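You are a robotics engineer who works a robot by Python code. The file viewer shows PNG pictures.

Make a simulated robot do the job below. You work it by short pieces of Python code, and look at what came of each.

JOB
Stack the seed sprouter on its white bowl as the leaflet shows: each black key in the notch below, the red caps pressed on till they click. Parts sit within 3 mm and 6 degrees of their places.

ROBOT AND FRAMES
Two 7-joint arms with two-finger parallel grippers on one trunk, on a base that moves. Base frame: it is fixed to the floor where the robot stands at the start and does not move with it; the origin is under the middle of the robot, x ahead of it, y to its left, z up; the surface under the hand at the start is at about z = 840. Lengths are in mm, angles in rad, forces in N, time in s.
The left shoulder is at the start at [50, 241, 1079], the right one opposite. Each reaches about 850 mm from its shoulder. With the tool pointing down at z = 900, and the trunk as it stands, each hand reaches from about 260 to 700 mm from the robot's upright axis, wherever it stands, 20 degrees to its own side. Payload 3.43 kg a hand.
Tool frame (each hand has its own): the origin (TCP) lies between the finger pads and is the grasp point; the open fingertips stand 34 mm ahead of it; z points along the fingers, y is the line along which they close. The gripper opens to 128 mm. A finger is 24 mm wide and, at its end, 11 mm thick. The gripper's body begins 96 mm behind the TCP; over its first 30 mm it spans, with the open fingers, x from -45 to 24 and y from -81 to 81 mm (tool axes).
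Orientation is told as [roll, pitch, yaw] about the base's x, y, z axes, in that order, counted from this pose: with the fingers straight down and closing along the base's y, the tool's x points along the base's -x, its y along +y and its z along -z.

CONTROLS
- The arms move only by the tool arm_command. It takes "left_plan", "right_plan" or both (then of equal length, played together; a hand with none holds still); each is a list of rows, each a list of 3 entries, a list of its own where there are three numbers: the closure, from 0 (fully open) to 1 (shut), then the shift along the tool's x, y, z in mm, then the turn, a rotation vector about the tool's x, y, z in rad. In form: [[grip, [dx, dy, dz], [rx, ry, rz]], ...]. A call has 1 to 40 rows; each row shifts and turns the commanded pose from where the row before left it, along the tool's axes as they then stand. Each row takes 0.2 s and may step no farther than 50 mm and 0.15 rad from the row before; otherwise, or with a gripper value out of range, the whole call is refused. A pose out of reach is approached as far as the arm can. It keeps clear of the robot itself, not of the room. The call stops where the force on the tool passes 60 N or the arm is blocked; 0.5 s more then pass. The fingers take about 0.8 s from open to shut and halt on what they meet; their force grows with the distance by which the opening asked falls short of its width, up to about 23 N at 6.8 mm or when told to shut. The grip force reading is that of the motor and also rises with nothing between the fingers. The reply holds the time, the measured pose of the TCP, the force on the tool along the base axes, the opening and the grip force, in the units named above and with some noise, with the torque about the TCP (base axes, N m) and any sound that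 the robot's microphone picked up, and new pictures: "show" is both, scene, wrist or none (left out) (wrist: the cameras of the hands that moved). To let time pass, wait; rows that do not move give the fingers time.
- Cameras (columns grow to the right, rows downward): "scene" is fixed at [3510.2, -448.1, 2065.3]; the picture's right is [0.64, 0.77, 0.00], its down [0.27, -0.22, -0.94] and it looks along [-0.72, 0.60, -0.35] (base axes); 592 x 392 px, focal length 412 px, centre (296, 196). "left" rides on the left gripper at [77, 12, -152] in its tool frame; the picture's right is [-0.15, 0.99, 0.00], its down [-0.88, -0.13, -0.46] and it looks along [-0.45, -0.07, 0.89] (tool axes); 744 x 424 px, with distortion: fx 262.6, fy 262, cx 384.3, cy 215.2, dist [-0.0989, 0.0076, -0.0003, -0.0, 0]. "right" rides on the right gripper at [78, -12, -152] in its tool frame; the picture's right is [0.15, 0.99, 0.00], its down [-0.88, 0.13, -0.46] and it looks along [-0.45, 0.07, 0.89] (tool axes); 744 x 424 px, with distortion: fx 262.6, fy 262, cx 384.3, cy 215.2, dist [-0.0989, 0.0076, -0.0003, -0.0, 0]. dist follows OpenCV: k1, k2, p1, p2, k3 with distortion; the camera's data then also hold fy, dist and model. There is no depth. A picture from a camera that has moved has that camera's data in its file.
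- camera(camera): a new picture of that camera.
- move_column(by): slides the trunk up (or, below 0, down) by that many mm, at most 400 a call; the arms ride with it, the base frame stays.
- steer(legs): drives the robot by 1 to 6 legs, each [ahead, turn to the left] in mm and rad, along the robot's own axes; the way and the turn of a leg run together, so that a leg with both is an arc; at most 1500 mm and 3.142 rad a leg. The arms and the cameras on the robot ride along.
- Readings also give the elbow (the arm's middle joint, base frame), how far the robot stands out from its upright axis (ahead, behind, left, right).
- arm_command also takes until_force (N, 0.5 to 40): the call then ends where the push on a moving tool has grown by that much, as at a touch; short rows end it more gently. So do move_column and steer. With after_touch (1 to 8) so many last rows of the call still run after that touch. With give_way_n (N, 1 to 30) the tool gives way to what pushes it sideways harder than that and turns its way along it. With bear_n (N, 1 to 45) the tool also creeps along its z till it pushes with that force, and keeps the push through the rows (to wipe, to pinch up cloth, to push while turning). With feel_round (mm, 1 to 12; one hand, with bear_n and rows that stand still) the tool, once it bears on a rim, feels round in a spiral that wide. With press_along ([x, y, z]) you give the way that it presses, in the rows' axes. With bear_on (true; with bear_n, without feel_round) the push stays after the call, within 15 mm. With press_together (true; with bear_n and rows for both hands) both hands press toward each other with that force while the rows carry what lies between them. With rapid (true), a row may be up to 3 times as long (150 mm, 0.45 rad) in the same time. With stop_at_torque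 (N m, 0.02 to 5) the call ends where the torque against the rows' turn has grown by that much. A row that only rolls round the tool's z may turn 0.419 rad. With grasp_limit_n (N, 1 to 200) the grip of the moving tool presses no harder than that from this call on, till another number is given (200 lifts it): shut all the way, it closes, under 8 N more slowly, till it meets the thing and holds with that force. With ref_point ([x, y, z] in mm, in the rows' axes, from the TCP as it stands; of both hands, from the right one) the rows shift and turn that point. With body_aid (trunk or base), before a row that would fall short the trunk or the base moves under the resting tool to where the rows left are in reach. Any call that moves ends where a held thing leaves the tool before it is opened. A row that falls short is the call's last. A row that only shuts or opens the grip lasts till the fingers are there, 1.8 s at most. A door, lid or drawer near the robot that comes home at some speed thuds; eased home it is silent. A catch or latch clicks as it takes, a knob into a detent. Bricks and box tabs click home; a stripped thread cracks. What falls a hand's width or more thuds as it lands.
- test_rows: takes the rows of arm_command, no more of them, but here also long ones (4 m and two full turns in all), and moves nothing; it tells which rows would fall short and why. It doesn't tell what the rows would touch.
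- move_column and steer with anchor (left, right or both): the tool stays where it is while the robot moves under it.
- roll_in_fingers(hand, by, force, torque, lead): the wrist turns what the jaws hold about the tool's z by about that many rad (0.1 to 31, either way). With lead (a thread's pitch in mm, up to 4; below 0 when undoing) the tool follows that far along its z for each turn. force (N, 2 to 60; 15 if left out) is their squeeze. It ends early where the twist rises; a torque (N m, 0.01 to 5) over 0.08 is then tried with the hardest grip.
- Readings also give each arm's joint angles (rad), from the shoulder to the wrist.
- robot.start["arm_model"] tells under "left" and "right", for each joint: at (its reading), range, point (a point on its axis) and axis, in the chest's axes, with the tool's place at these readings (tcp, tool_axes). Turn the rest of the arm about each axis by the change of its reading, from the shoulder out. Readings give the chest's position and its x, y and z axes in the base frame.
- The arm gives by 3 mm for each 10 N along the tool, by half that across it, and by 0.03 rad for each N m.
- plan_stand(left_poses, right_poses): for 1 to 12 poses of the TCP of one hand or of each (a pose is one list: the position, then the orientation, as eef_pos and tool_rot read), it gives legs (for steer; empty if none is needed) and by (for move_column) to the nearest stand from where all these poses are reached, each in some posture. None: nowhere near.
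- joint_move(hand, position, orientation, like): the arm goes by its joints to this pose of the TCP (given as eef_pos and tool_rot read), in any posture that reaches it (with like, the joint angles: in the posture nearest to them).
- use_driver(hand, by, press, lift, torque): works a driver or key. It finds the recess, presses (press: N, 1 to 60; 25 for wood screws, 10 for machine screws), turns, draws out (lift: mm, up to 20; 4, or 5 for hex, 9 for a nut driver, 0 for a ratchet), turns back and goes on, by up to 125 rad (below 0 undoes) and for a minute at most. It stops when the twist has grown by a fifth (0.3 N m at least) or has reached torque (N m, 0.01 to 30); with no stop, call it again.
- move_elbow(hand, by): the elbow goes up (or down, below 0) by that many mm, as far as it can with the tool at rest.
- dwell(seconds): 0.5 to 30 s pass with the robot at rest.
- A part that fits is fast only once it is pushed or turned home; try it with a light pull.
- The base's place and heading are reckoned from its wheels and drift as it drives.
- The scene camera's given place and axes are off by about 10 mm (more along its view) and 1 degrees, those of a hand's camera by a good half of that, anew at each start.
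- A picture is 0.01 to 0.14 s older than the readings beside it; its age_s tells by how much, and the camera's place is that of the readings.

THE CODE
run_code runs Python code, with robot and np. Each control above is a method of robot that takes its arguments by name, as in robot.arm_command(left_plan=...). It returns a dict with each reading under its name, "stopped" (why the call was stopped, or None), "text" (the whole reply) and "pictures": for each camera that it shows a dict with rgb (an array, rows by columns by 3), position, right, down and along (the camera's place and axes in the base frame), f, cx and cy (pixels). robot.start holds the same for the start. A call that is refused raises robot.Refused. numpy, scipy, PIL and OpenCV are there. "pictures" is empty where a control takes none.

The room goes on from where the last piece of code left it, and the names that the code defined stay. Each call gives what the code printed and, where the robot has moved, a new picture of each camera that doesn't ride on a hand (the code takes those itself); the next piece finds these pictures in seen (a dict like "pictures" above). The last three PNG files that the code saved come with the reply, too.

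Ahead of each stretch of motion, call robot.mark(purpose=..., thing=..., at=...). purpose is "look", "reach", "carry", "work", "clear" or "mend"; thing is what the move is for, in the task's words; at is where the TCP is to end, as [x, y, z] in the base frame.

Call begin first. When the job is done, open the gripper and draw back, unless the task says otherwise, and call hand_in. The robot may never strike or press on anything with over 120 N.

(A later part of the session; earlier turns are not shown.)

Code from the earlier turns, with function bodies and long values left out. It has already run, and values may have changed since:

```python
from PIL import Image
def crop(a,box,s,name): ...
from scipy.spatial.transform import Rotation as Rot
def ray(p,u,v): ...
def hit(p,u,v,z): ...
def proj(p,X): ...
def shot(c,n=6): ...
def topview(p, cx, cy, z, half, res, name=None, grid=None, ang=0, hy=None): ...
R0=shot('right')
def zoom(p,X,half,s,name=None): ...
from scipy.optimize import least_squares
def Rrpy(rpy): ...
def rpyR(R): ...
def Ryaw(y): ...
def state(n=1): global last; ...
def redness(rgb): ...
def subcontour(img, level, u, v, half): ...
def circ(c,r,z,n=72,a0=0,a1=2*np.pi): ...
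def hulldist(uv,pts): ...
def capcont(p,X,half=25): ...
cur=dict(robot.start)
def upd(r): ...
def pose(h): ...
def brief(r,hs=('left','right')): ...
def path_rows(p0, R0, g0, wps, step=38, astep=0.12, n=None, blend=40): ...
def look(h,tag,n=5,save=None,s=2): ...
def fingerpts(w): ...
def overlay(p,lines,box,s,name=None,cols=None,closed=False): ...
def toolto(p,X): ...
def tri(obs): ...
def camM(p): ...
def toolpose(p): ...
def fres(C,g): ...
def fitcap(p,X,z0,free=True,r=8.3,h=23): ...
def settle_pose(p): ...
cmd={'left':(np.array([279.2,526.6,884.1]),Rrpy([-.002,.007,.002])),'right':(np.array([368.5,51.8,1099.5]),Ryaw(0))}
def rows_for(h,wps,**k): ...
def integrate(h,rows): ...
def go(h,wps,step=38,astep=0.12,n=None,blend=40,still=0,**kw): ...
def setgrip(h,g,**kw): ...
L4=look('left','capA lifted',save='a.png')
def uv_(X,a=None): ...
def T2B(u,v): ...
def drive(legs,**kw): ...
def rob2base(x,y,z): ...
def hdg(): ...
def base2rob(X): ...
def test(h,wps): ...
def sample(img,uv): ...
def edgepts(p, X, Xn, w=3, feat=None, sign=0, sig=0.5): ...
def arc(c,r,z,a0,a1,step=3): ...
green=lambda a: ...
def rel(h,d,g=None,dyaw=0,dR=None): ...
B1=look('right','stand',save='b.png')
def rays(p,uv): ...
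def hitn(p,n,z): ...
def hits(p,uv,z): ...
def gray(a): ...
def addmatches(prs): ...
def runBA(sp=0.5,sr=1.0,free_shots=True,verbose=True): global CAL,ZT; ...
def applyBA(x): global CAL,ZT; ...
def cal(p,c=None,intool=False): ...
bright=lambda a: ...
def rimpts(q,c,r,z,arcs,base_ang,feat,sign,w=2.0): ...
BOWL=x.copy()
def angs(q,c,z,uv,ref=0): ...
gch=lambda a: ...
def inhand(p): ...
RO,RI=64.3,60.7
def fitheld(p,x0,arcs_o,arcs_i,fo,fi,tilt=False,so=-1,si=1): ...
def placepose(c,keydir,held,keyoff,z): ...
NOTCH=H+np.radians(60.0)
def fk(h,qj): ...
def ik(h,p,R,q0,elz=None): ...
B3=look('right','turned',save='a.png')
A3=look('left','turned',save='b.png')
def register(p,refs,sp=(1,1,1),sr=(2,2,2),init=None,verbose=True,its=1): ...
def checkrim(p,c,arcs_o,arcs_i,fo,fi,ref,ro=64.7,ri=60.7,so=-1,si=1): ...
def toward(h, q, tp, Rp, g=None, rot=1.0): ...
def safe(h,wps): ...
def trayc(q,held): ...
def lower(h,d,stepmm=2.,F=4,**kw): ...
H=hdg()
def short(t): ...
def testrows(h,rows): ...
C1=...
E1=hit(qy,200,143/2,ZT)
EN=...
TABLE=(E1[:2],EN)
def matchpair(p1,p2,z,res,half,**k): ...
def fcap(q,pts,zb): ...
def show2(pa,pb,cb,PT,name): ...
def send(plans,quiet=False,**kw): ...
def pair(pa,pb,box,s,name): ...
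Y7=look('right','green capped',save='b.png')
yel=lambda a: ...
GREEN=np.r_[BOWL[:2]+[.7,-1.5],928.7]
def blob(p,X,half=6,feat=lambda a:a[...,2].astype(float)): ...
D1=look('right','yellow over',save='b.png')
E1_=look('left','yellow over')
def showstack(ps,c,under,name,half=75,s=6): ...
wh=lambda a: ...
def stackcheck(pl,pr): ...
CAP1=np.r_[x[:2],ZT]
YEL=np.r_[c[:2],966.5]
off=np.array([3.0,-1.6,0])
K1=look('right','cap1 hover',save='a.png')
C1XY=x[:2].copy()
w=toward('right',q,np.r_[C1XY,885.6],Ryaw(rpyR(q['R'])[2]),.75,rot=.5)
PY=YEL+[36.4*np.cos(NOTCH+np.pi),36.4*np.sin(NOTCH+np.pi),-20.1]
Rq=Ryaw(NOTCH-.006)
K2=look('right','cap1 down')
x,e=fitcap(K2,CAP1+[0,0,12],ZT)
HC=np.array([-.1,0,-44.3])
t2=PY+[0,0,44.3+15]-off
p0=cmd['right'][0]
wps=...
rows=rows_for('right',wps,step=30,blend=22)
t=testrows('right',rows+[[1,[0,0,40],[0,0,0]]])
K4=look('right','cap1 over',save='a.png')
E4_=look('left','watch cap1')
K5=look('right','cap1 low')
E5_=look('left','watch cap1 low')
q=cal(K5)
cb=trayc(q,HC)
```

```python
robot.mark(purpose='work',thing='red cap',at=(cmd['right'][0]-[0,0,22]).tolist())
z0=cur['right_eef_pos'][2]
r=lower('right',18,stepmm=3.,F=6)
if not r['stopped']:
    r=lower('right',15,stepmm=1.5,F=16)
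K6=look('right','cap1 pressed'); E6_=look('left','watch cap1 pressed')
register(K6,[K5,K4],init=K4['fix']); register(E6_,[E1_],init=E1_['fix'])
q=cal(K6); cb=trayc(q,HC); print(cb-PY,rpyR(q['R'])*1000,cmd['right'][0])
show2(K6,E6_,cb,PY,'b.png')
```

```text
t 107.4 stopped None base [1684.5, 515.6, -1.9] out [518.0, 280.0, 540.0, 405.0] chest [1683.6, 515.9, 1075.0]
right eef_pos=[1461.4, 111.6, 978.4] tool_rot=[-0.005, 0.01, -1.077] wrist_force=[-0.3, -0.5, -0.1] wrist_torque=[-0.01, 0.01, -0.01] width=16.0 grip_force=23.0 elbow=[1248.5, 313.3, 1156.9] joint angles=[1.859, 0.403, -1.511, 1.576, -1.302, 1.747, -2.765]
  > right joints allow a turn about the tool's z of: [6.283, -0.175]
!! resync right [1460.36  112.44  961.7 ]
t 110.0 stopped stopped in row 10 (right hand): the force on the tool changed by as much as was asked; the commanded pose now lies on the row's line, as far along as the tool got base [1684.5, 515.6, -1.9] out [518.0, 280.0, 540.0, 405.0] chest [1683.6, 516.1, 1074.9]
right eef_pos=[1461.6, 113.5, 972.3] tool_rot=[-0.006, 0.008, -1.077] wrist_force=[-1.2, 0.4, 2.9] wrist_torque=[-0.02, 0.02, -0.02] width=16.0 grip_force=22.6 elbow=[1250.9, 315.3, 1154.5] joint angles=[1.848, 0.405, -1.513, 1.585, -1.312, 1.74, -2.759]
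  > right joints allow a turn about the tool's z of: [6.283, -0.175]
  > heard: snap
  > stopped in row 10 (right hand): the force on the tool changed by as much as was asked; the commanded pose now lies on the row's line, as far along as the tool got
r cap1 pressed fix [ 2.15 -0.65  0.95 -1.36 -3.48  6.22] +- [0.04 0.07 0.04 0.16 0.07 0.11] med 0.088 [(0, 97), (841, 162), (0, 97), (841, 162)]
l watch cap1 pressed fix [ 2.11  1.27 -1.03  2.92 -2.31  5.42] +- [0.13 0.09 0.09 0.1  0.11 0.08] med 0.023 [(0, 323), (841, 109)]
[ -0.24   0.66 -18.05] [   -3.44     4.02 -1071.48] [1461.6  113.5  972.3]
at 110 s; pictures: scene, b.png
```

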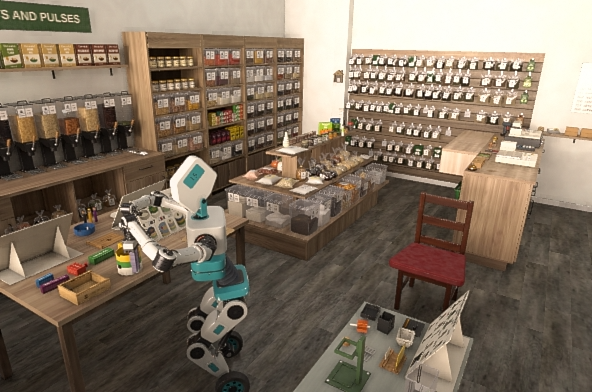

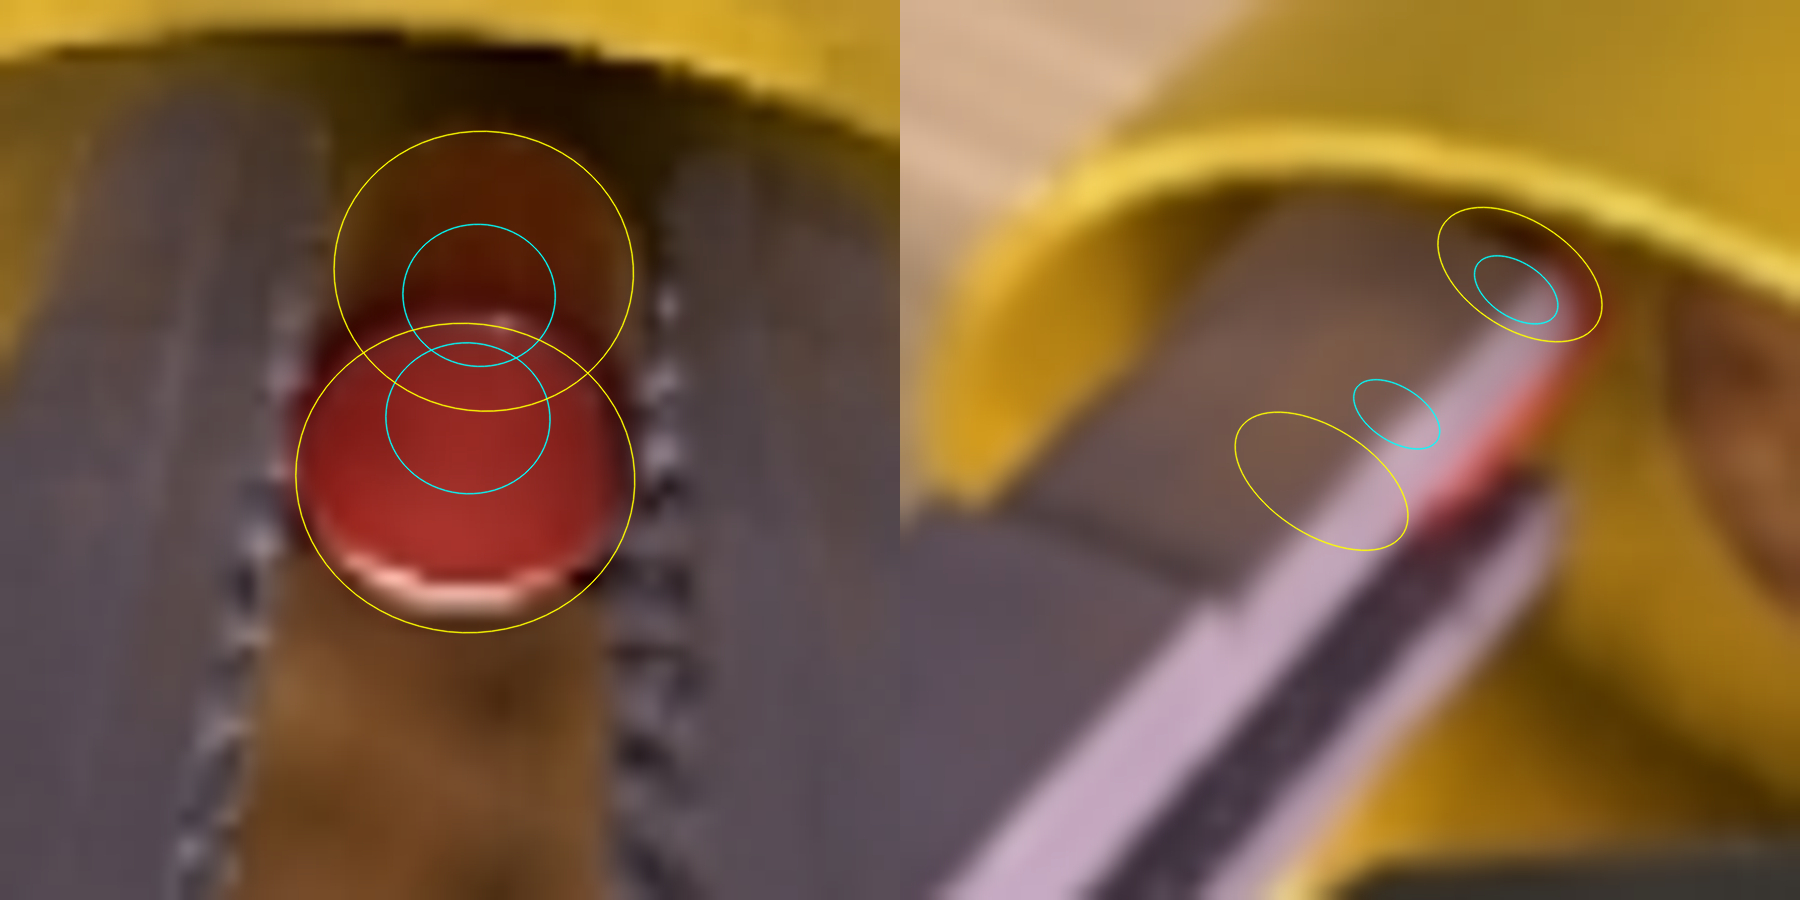

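```python
back=(rob2base(400,-110,1050),Ryaw(H),.7)
robot.mark(purpose='clear',thing='red cap',at=back[0].tolist())
r=setgrip('right',.815,quiet=True)
wps=[rel('right',[0,0,70],.815),back]; safe('right',wps)
r=go('right',wps,blend=15,step=30)
K7=look('right','two done',save='a.png'); E7_=look('left','two done')
register(K7,[K4,D1,C1],init=[3,-1.5,0,0,0,6],sp=(2,2,1.5)); register(E7_,[E1_],init=E1_['fix'])
stackcheck(E7_,K7)
showstack([K7,E7_],YEL,GREEN,'b.png')
```

```text
t 113.8 stopped None base [1684.5, 515.7, -1.9] out [446.0, 280.0, 540.0, 436.0] chest [1682.8, 514.8, 1074.7]
right eef_pos=[1449.7, 171.5, 1051.2] tool_rot=[-0.002, 0.007, -1.907] wrist_force=[0.0, -0.7, -0.9] wrist_torque=[0.01, 0.0, -0.02] width=41.1 grip_force=0.0 elbow=[1232.7, 364.1, 1220.2] joint angles=[2.114, 0.52, -1.573, 1.705, -1.056, 1.77, -1.902]
  > right joints allow a turn about the tool's z of: [5.411, -1.222]
r two done fix [ 2.84 -1.93  0.22 -1.18 -2.07  5.19] +- [0.09 0.14 0.09 0.18 0.08 0.13] med 0.063 [(0, 62), (841, 41), (0, 146), (841, 55), (0, 83), (841, 7)]
l two done fix [ 2.02  1.2  -1.03  2.93 -2.28  5.43] +- [0.13 0.09 0.09 0.1  0.11 0.08] med 0.019 [(0, 323), (841, 106)]
 L: green [-1.18  0.57] bowl [-1.36  0.12]  R: green [-0.9   1.01] bowl [0.36 0.34] yellow foot by L [0.12 0.67]
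at 114 s; pictures: scene, a.png, b.png
```

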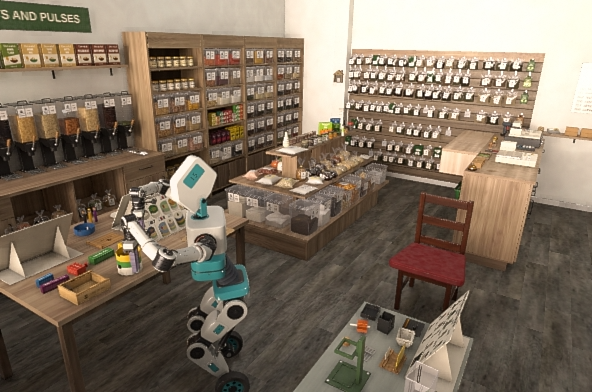

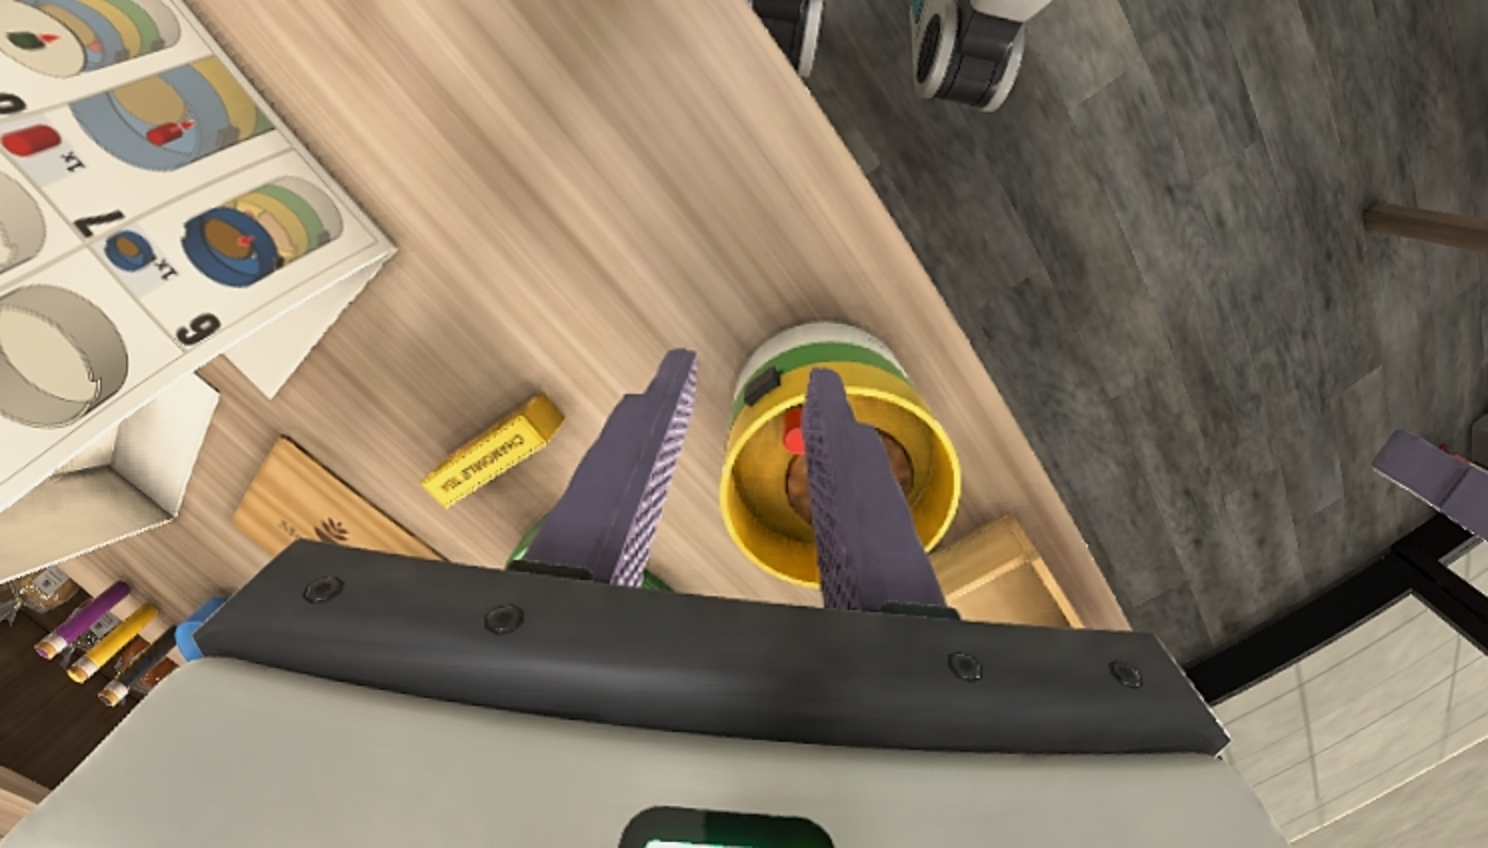

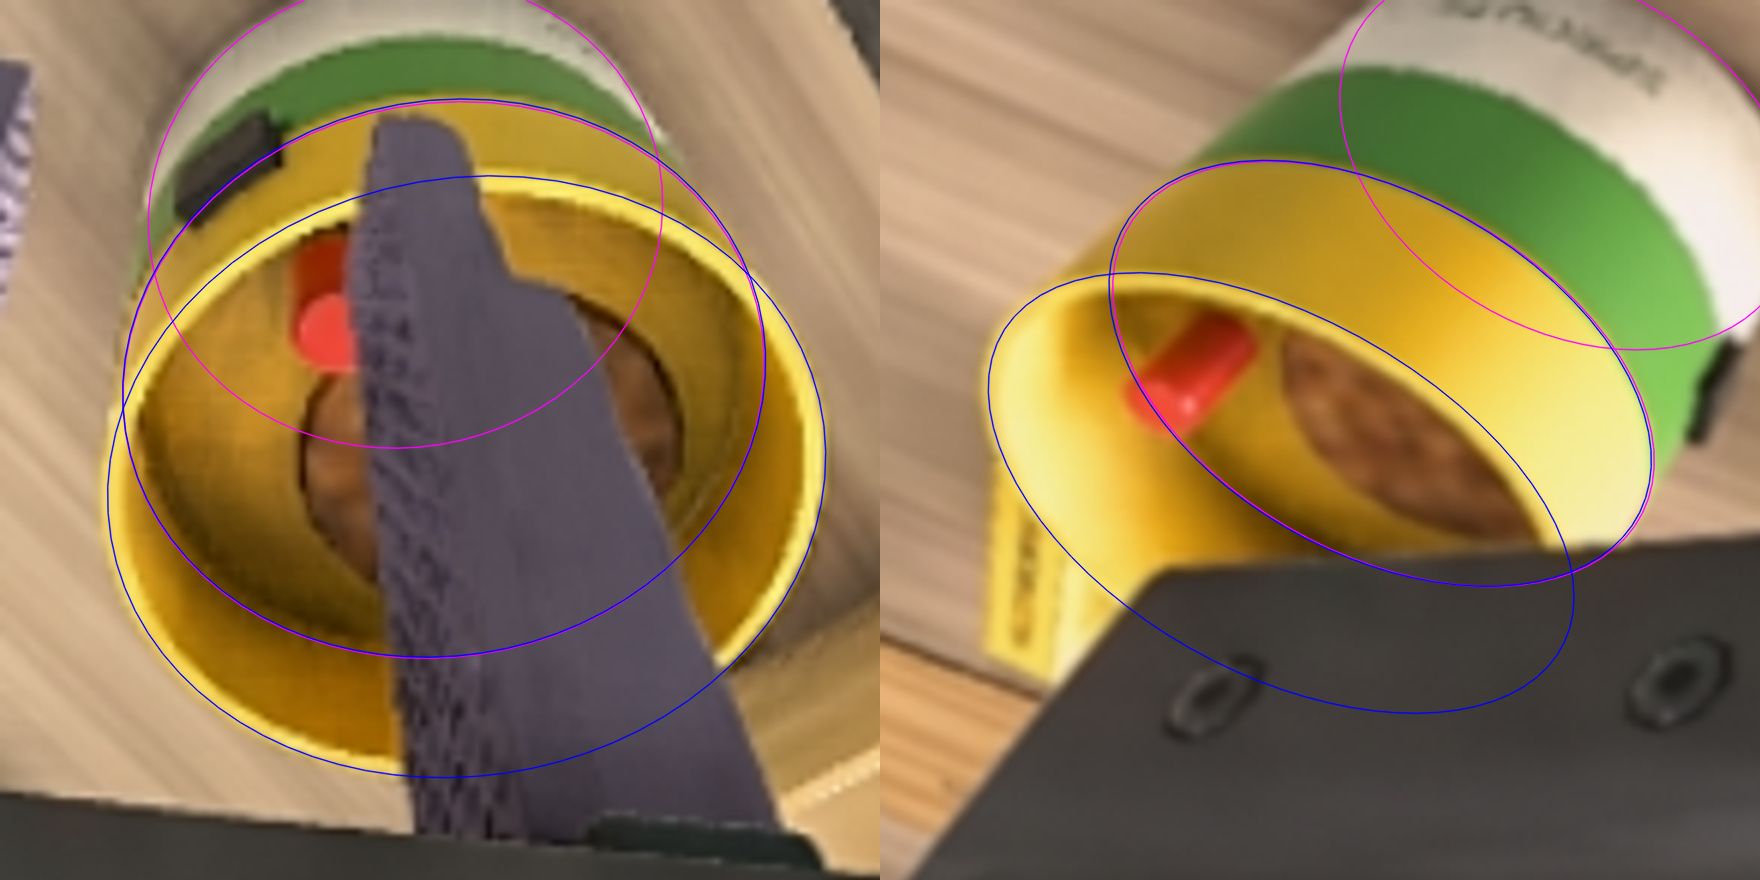

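```python
TA0=np.radians(20.1)
tub=[tri([(cal(R0),832/2,487/2),(cal(L4),582/2,553/2)])[0],tri([(cal(R0),773/2,495/2),(cal(L4),540/2,570/2)])[0],tri([(cal(R0),717/2,508/2),(cal(L4),503/2,588/2)])[0]]
print([ (uv_(t,TA0),round(t[2])) for t in tub])
tb=[hit(cal(K7),u/2,v/2,tub[i][2]) for i,(u,v) in enumerate([(44,649),(76,674),(108,696)])]
ang=np.arctan2(-EN[1],-EN[0])   # direction of +u in today's frame
class TF: pass
def setTF(ang,X,uv): TF.a=ang; TF.o=np.array(X[:2])-np.array([[np.cos(ang),-np.sin(ang)],[np.sin(ang),np.cos(ang)]])@np.array(uv)
def tuv(X): return uv_(np.array(X[:2])-TF.o,TF.a)
def tb2(u,v): return TF.o+np.array([u*np.cos(TF.a)-v*np.sin(TF.a),u*np.sin(TF.a)+v*np.cos(TF.a)])
setTF(ang,tb[1],uv_(tub[1],TA0)); print(np.degrees(ang),[tuv(t) for t in tb],'edge',tuv(E1),'bowl',tuv(BOWL))
def where(): 
    b=cur['chest position']; return tuv(b),(np.degrees(hdg()-TF.a)+180)%360-180
print(where())
CAP2,e=tri([(cal(K4),378/2,469/2),(cal(C1),419/2,466/2),(cal(Y7),1246/2,647/2)]); print('cap2 top',CAP2,e,tuv(CAP2),tuv(CAP2)-tuv(BOWL))
c=tb2(*(tuv(CAP2)))
Image.fromarray(np.hstack([topview(cal(p),c[0],c[1],z,100,.33,None,20,TF.a+np.pi,100) for p,z in((C1,ZT),(K4,ZT),(C1,895))])).save('a.png')
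print('green box corner',tri([(cal(K4),390/2,445/2),(cal(C1),418/2,428/2)]),'red',tri([(cal(K4),341/2,538/2),(cal(C1),398/2,541/2)]))
```

```text
[(array([491.96, -54.77]), 952), (array([490.58, -95.41]), 951), (array([ 492.09, -135.5 ]), 952)]
26.798835663730596 [array([494.62, -56.03]), array([490.58, -95.41]), array([ 497.3 , -134.81])] edge [1360.86   68.13] bowl [1246.68 -356.13]
(array([1623.06,  -59.09]), np.float64(-135.89149469208928))
cap2 top [1317.46 -130.07  863.21] [array([0.51, 0.73]), array([-0.27, -0.26]), array([-0.47,  0.17])] [1006.22 -469.98] [-240.46 -113.85]
green box corner (array([1324.76,  -87.32,  880.95]), [array([ 0.33, -0.1 ]), array([-0.3 ,  0.16])]) red (array([1320.71, -174.67,  891.63]), [array([ 0.03, -0.01]), array([-0.03,  0.02])])
at 114 s; pictures: a.png
```

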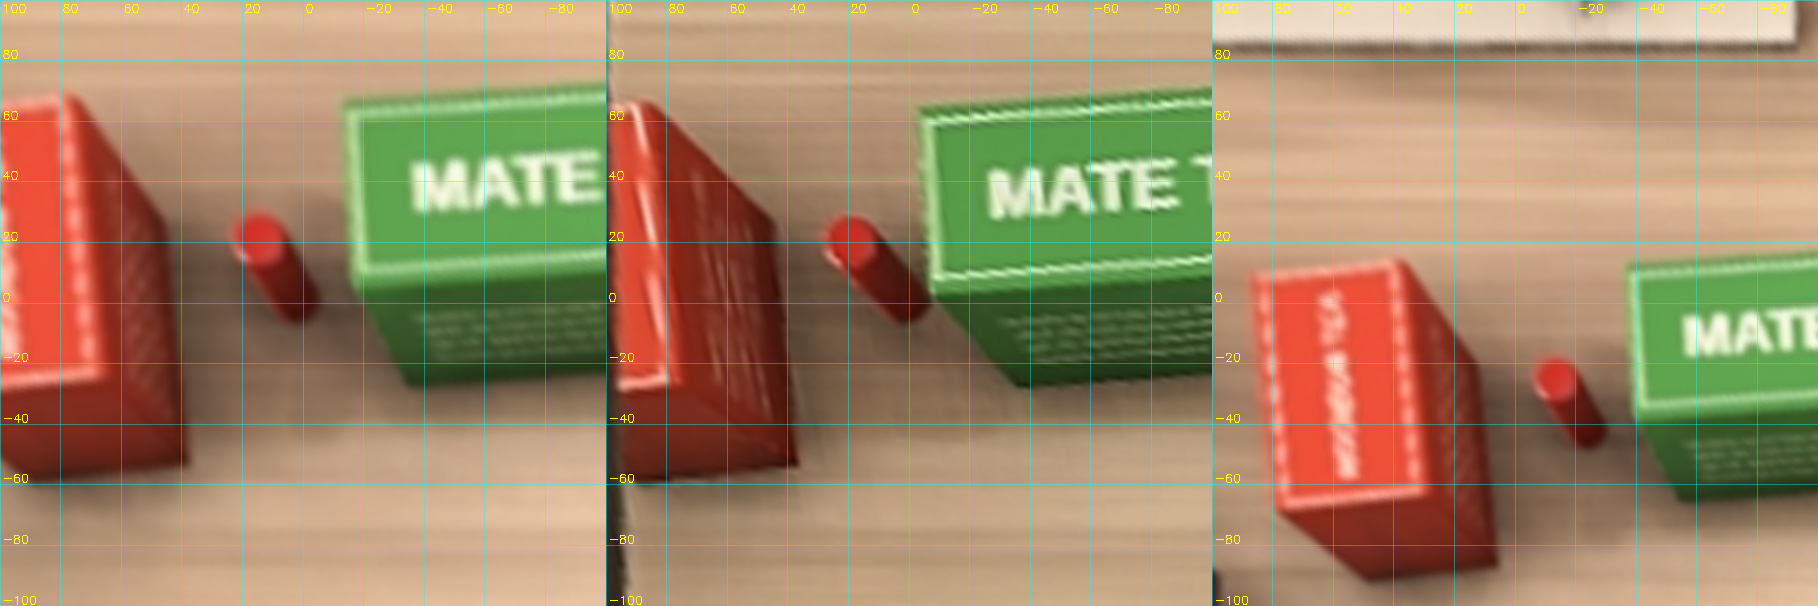

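```python
FARTF=(TF.a,TF.o.copy(),TABLE); FARSHOTS=dict(K4=K4,K7=K7,D1=D1,C1=C1,E7=E7_,A3=A3,B3=B3,B1=B1,Y7=Y7)
t_=tb2(595,-205)
robot.mark(purpose='reach',thing='blue tray and lid',at=[t_[0],t_[1],1000])
def drive(legs,**kw):
    old={h:pose(h) for h in cmd}
    r=upd(robot.steer(legs=legs,**kw))
    for h in cmd:
        p,R=cmd[h]; p0,R0_=old[h]; p1,R1=pose(h); Rz=Rot.from_euler('z',rpyR(R1)[2]-rpyR(R0_)[2]).as_matrix()
        cmd[h]=(p1+Rz@(p-p0),Rz@R)
    brief(r,()); print('table frame',where())
    return r
def navview(name='a.png',z=None,half=900,res=2):
    a=look('left','nav',n=2);b=look('right','nav',n=2); c=tb2(*np.round(where()[0],-2))
    print('grid centre',np.round(where()[0],-2))
    Image.fromarray(np.hstack([topview(cal(p),c[0],c[1],ZT if z is None else z,half,res,None,100 if half<1000 else 500,TF.a) for p in(a,b)])).save(name)
    return a,b
r=drive([[-230,-2.34],[330,0]])
a,b=navview()
```

```text
t 121.8 stopped None base [1684.6, 805.4, 2.137] out [447.0, 280.0, 540.0, 436.0] chest [1689.4, 804.3, 1075.3]
  > cut short: leg 1
table frame (array([1759.48,  196.34]), np.float64(95.36080480598014))
grid centre [1800.  200.]
at 122 s; pictures: scene, a.png
```

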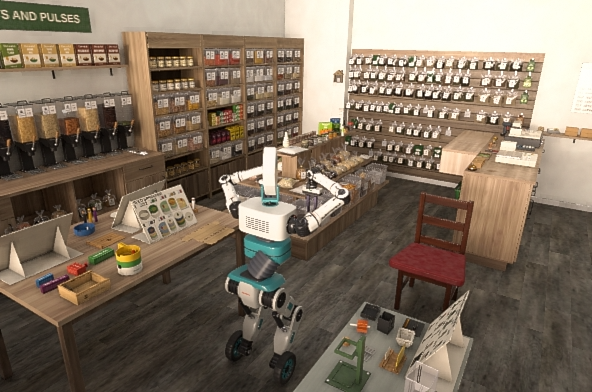

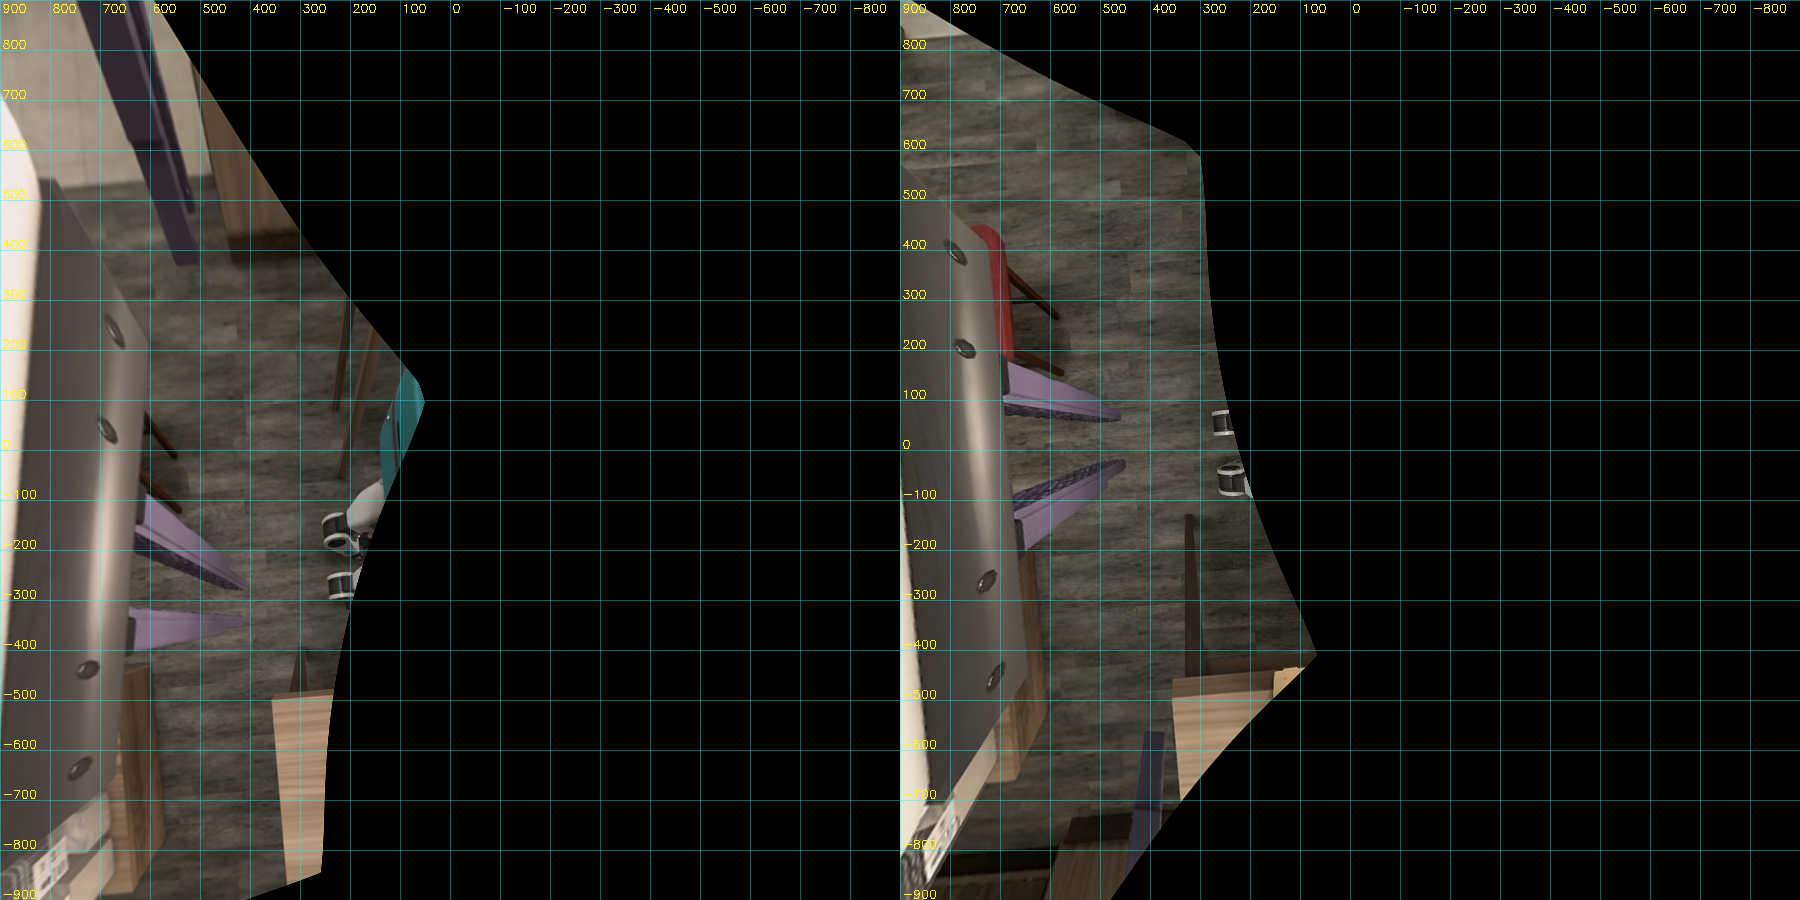

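```python
setTF(TF.a+np.radians(4.5),tb2(1300,557),(1361,597)); (u,v),th=where(); print(u,v,th)
Rr=480.; d1=1070-Rr-v
r=drive([[float(d1),0],[float(Rr*np.radians(180-th)),float(np.radians(180-th))],[480,0]])
a,b=navview()
```

```text
1790.764759488879 201.40475711878742 90.86080480598014
t 130.7 stopped None base [402.1, 1082.8, -2.671] out [446.0, 280.0, 540.0, 436.0] chest [401.3, 1082.8, 1075.6]
  > cut short: leg 2
table frame (array([ 834.8 , 1108.54]), np.float64(175.65827765577887))
grid centre [ 800. 1100.]
at 131 s; pictures: scene, a.png
```

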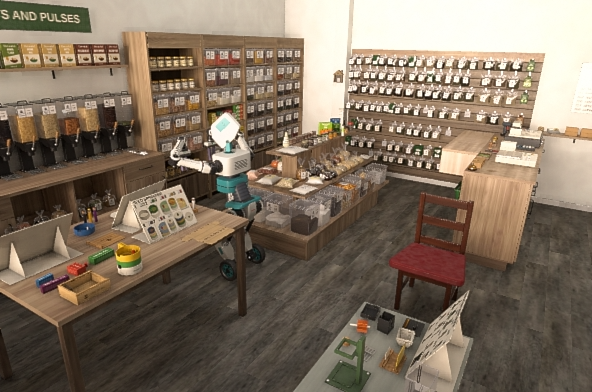

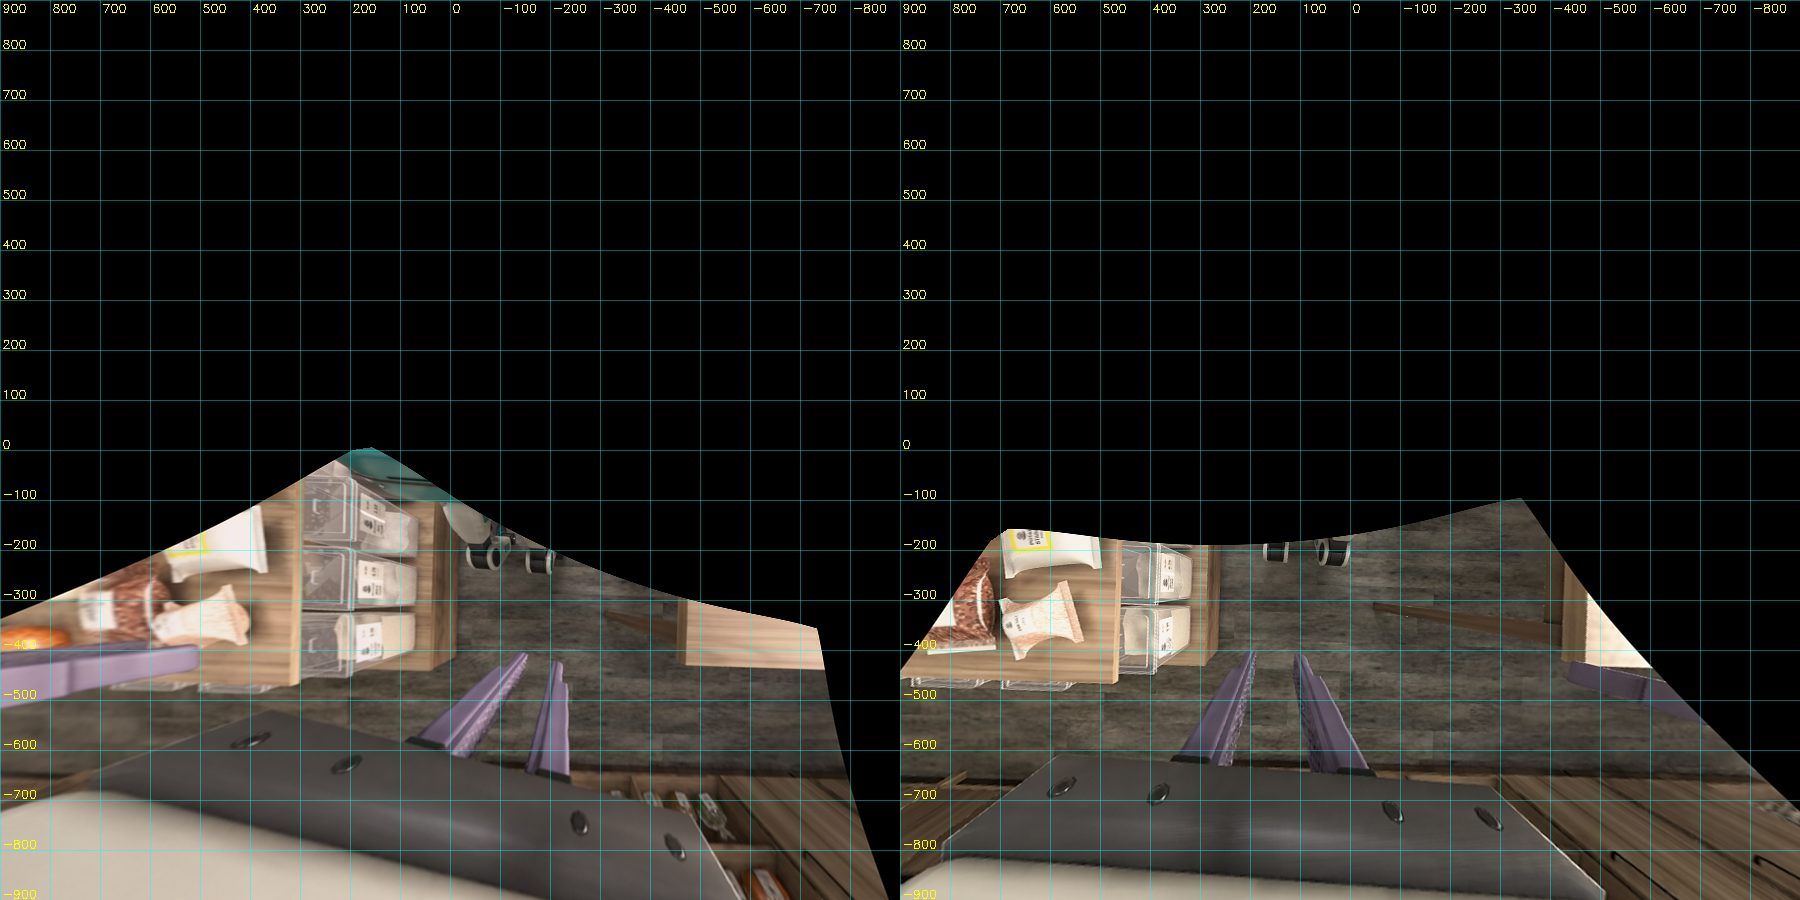

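```python
setTF(TF.a-np.radians(1.7),tb2(370,628),(395,597)); (u,v),th=where(); th%=360; print(u,v,th)
Rr=480.; t_=np.radians(th); du=Rr*(1+np.sin(t_))
d1=(u-du-(-10))/-np.cos(t_); v1=v+d1*np.sin(t_)+Rr*np.cos(t_); print(d1,v1)
r=drive([[float(d1),0],[float(Rr*np.radians(270-th)),float(np.radians(270-th))],[float(v1-230),0]])
a,b=navview()
```

```text
845.3434437846886 1091.122164347503 177.35827765577886
353.59581900484227 627.9296531542028
t 139.0 stopped None base [50.1, -80.7, -1.12] out [446.0, 280.0, 540.0, 436.0] chest [51.5, -81.2, 1075.6]
  > cut short: leg 2
table frame (array([-33.74, 251.79]), np.float64(-93.80762380333499))
grid centre [ -0. 300.]
at 139 s; pictures: scene, a.png
```

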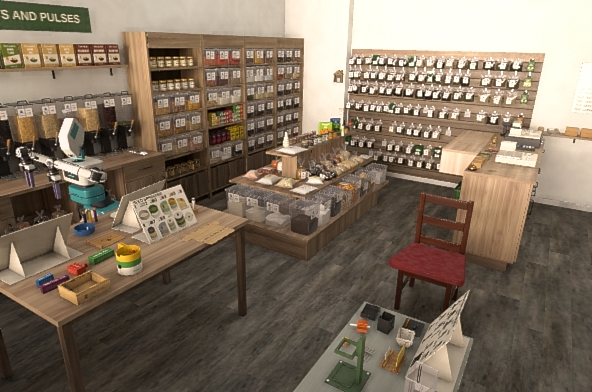

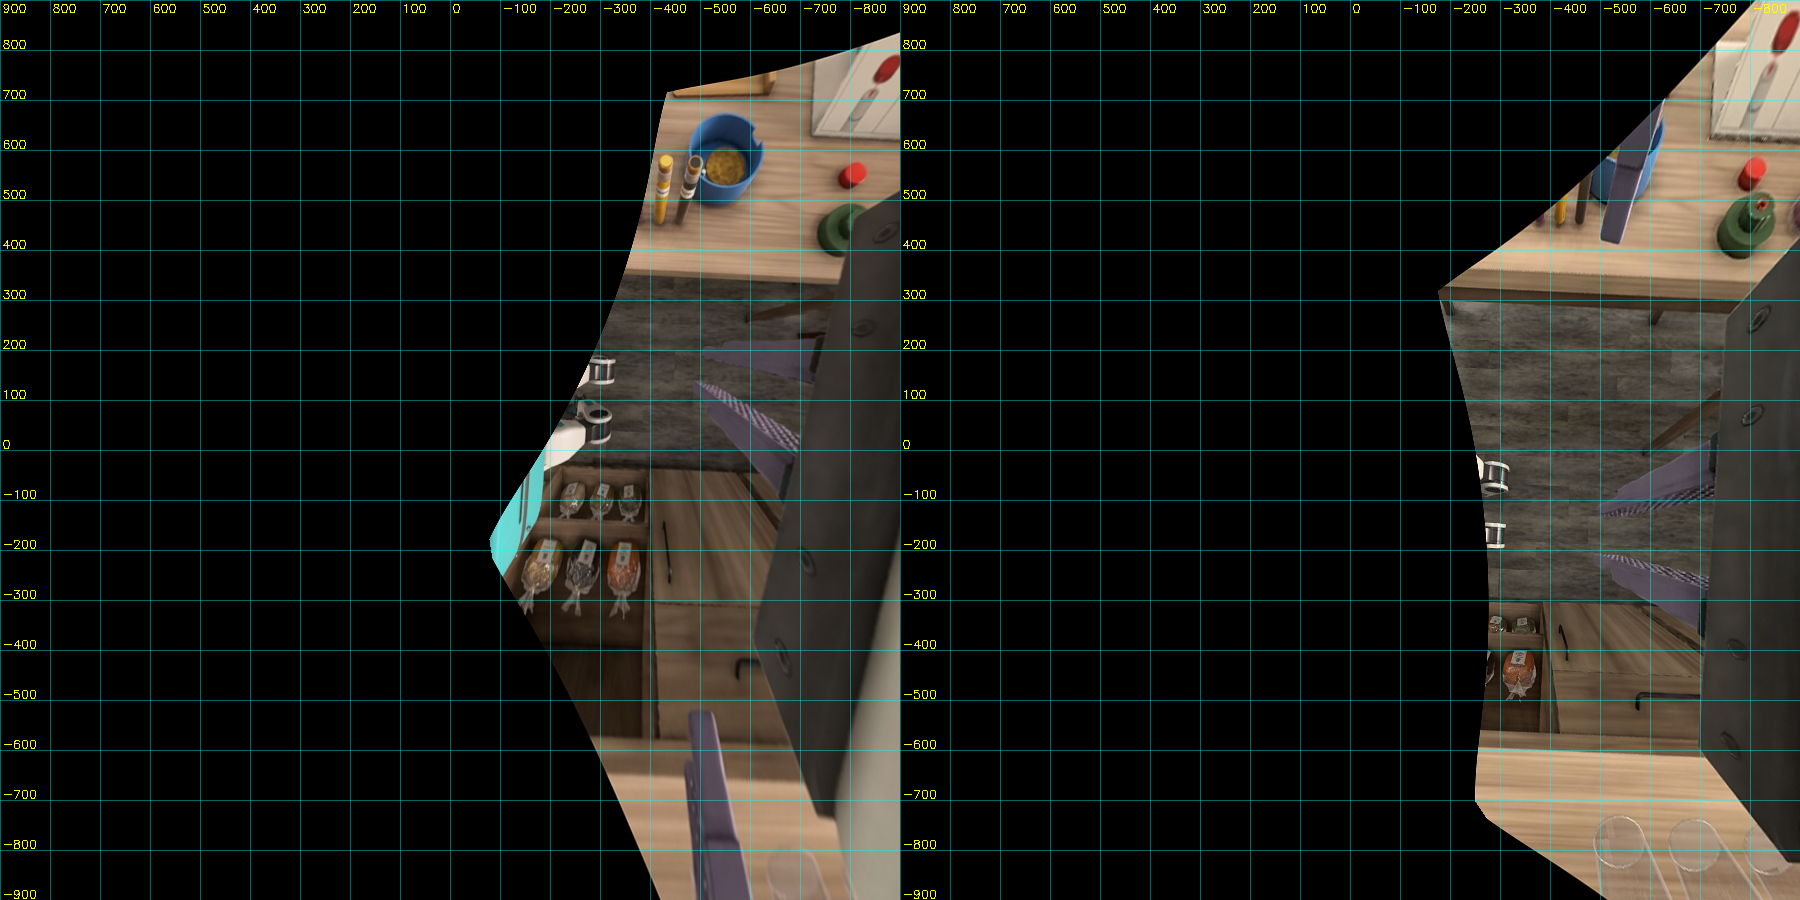

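```python
setTF(TF.a-np.radians(3.0),tb2(460,-120),(491,-95)); (u,v),th=where(); print(u,v,th)
Rr=115-u
r=drive([[float(v+30-Rr),0],[float(Rr*np.radians(-th)),float(np.radians(-th))]])
N1=look('left','near stand',save='a.png');N2=look('right','near stand',save='b.png')
```

```text
-21.51865507941706 250.44333109710118 -90.80762380333499
t 144.4 stopped None base [299.6, -267.9, 0.402] out [445.0, 280.0, 540.0, 436.0] chest [295.9, -273.6, 1075.7]
  > cut short: leg 2
table frame (array([110.87, -31.02]), np.float64(-3.4566719385297233))
at 144 s; pictures: scene, a.png, b.png
```

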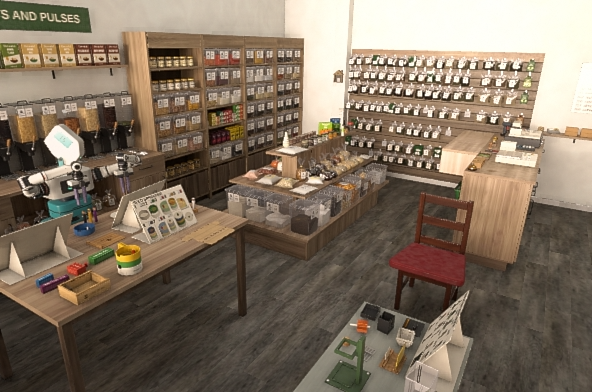

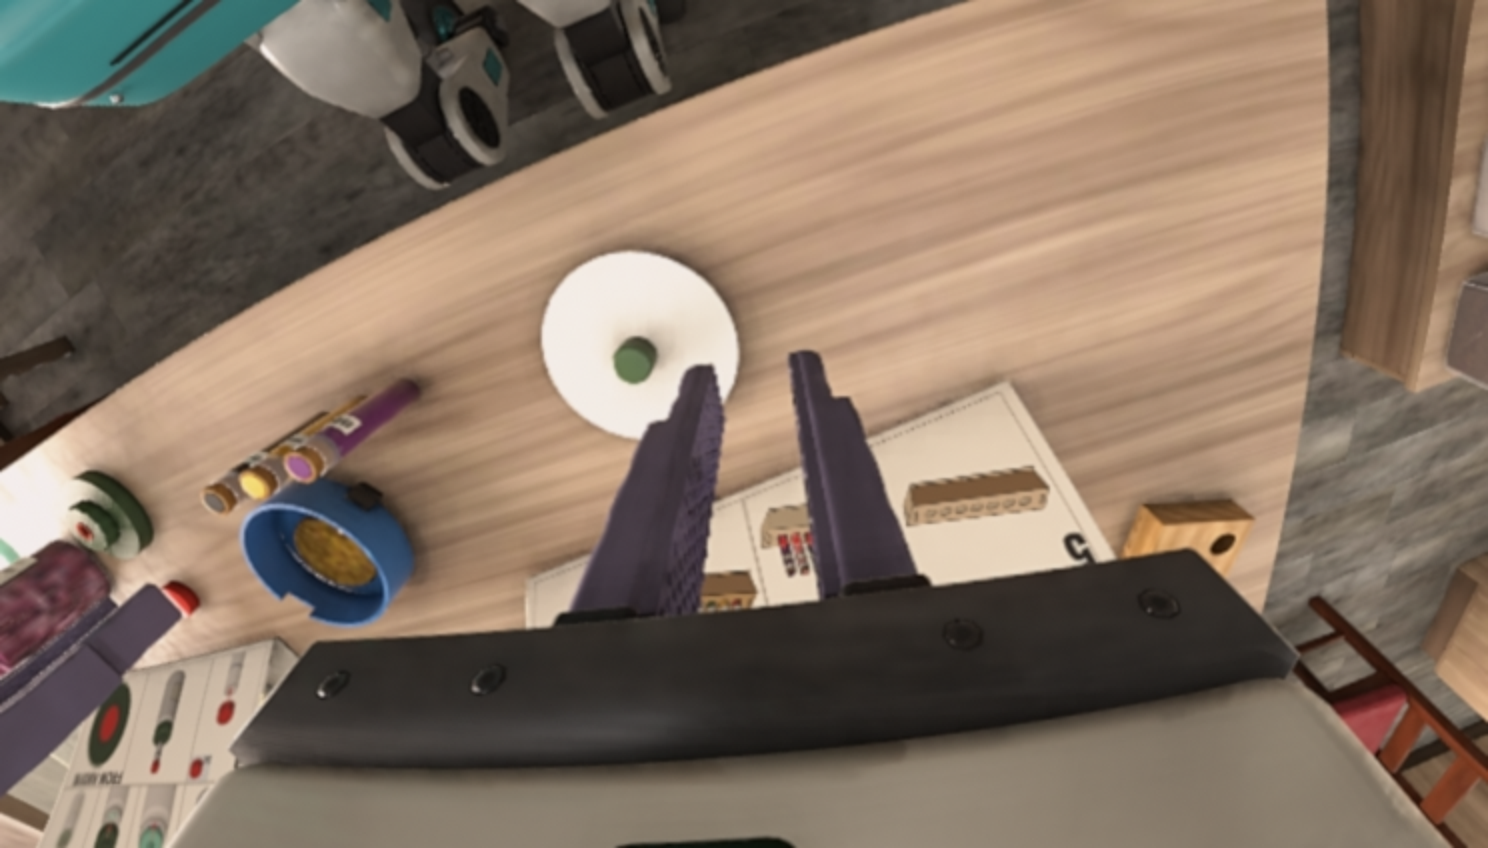

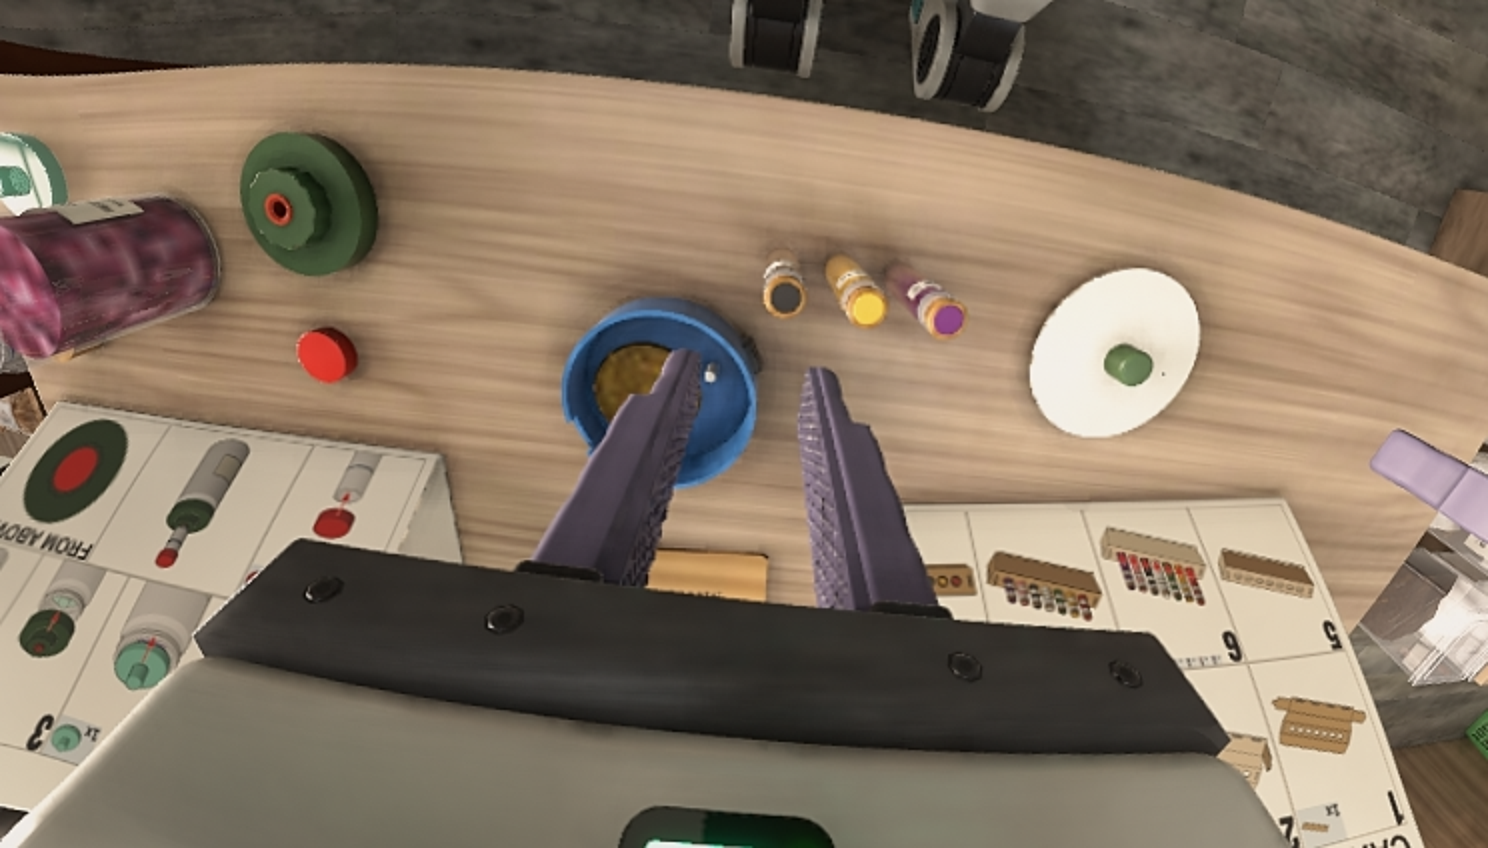

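```python
H=hdg(); Hd=np.degrees(H)
q2=cal(N2); E1=hit(q2,200,66/2,ZT);E2=hit(q2,600,186/2,ZT); EN=np.array([-(E2-E1)[1],(E2-E1)[0]]); EN/=np.linalg.norm(EN)
if EN@[np.cos(H),np.sin(H)]<0: EN=-EN
TABLE=(E1[:2],EN); print('edge',base2rob(E1),np.degrees(np.arctan2(EN[1],EN[0])-H))
register(N1,[N2],sp=(1.5,1.5,1.5),sr=(2.5,2.5,2.5)); q1=cal(N1)
blu=lambda a:a[...,2]-a[...,0]; bch=lambda a:a[...,2]
BL=hit(q2,330,198,885.3)
for it in range(3): d,e=checkrim(N2,BL,[(15,100),(-110,-80)],[(130,250)],blu,bch,Hd,RO,RI); BL[:2]+=d
print('blue',base2rob(BL),e)
uv=blob(q2,hit(q2,711/2,377/2,865),half=5,feat=lambda a:a[...,0].astype(float)); print('post',angs(q2,BL,BL[2]-20.1,[uv],Hd),'notch',angs(q1,BL,BL[2],[(272/2,597/2),(303/2,617/2)],Hd))
KB=angs(q2,BL,BL[2]-20.1,[uv],Hd)[0][0]
x=zoom(q1,hit(q1,317,180,870),25,16);y=zoom(q2,hit(q2,565,182,870),25,16); Image.fromarray(np.hstack([x,y])).save('a.png')
# lid outline: a circle at unknown height in both cameras
obs=[]
for q,u,v,arcs in((q1,320,172,[(100,330)]),(q2,557,176,[(-30,210)])):
    c=subcontour(q['rgb'][...,2].astype(float),195,u,v,60)[::12]; obs.append((q,c))
f=lambda x:np.concatenate([np.linalg.norm(hits(q,uv,x[2])[:,:2]-x[:2],axis=1)-x[3] for q,uv in obs])
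s=least_squares(f,np.r_[hit(q1,320,172,850),65],loss='cauchy',f_scale=.5); print('lid',base2rob(s.x[:3]),s.x[3],np.median(abs(s.fun))); LID=s.x[:3].copy()
```

```text
edge [ 285.68 -350.86  841.34] 0.5771505210846578
l near stand fix [ 1.9  -4.29 -1.96 -0.01 -0.87  0.5 ] +- [0.24 0.24 0.18 0.57 1.28 0.18] med 0.184 [(841, 168)]
blue [ 474.92 -166.88  885.3 ] 0.2598023023105619
post (array([120.66]), array([35.37])) notch (array([-78.38, -52.71]), array([68.97, 68.14]))
origin 292 154 scale 16
origin 540 156 scale 16
lid [405.01 152.22 850.84] 63.95074600300843 0.22325368240504417
at 144 s; pictures: a.png
```

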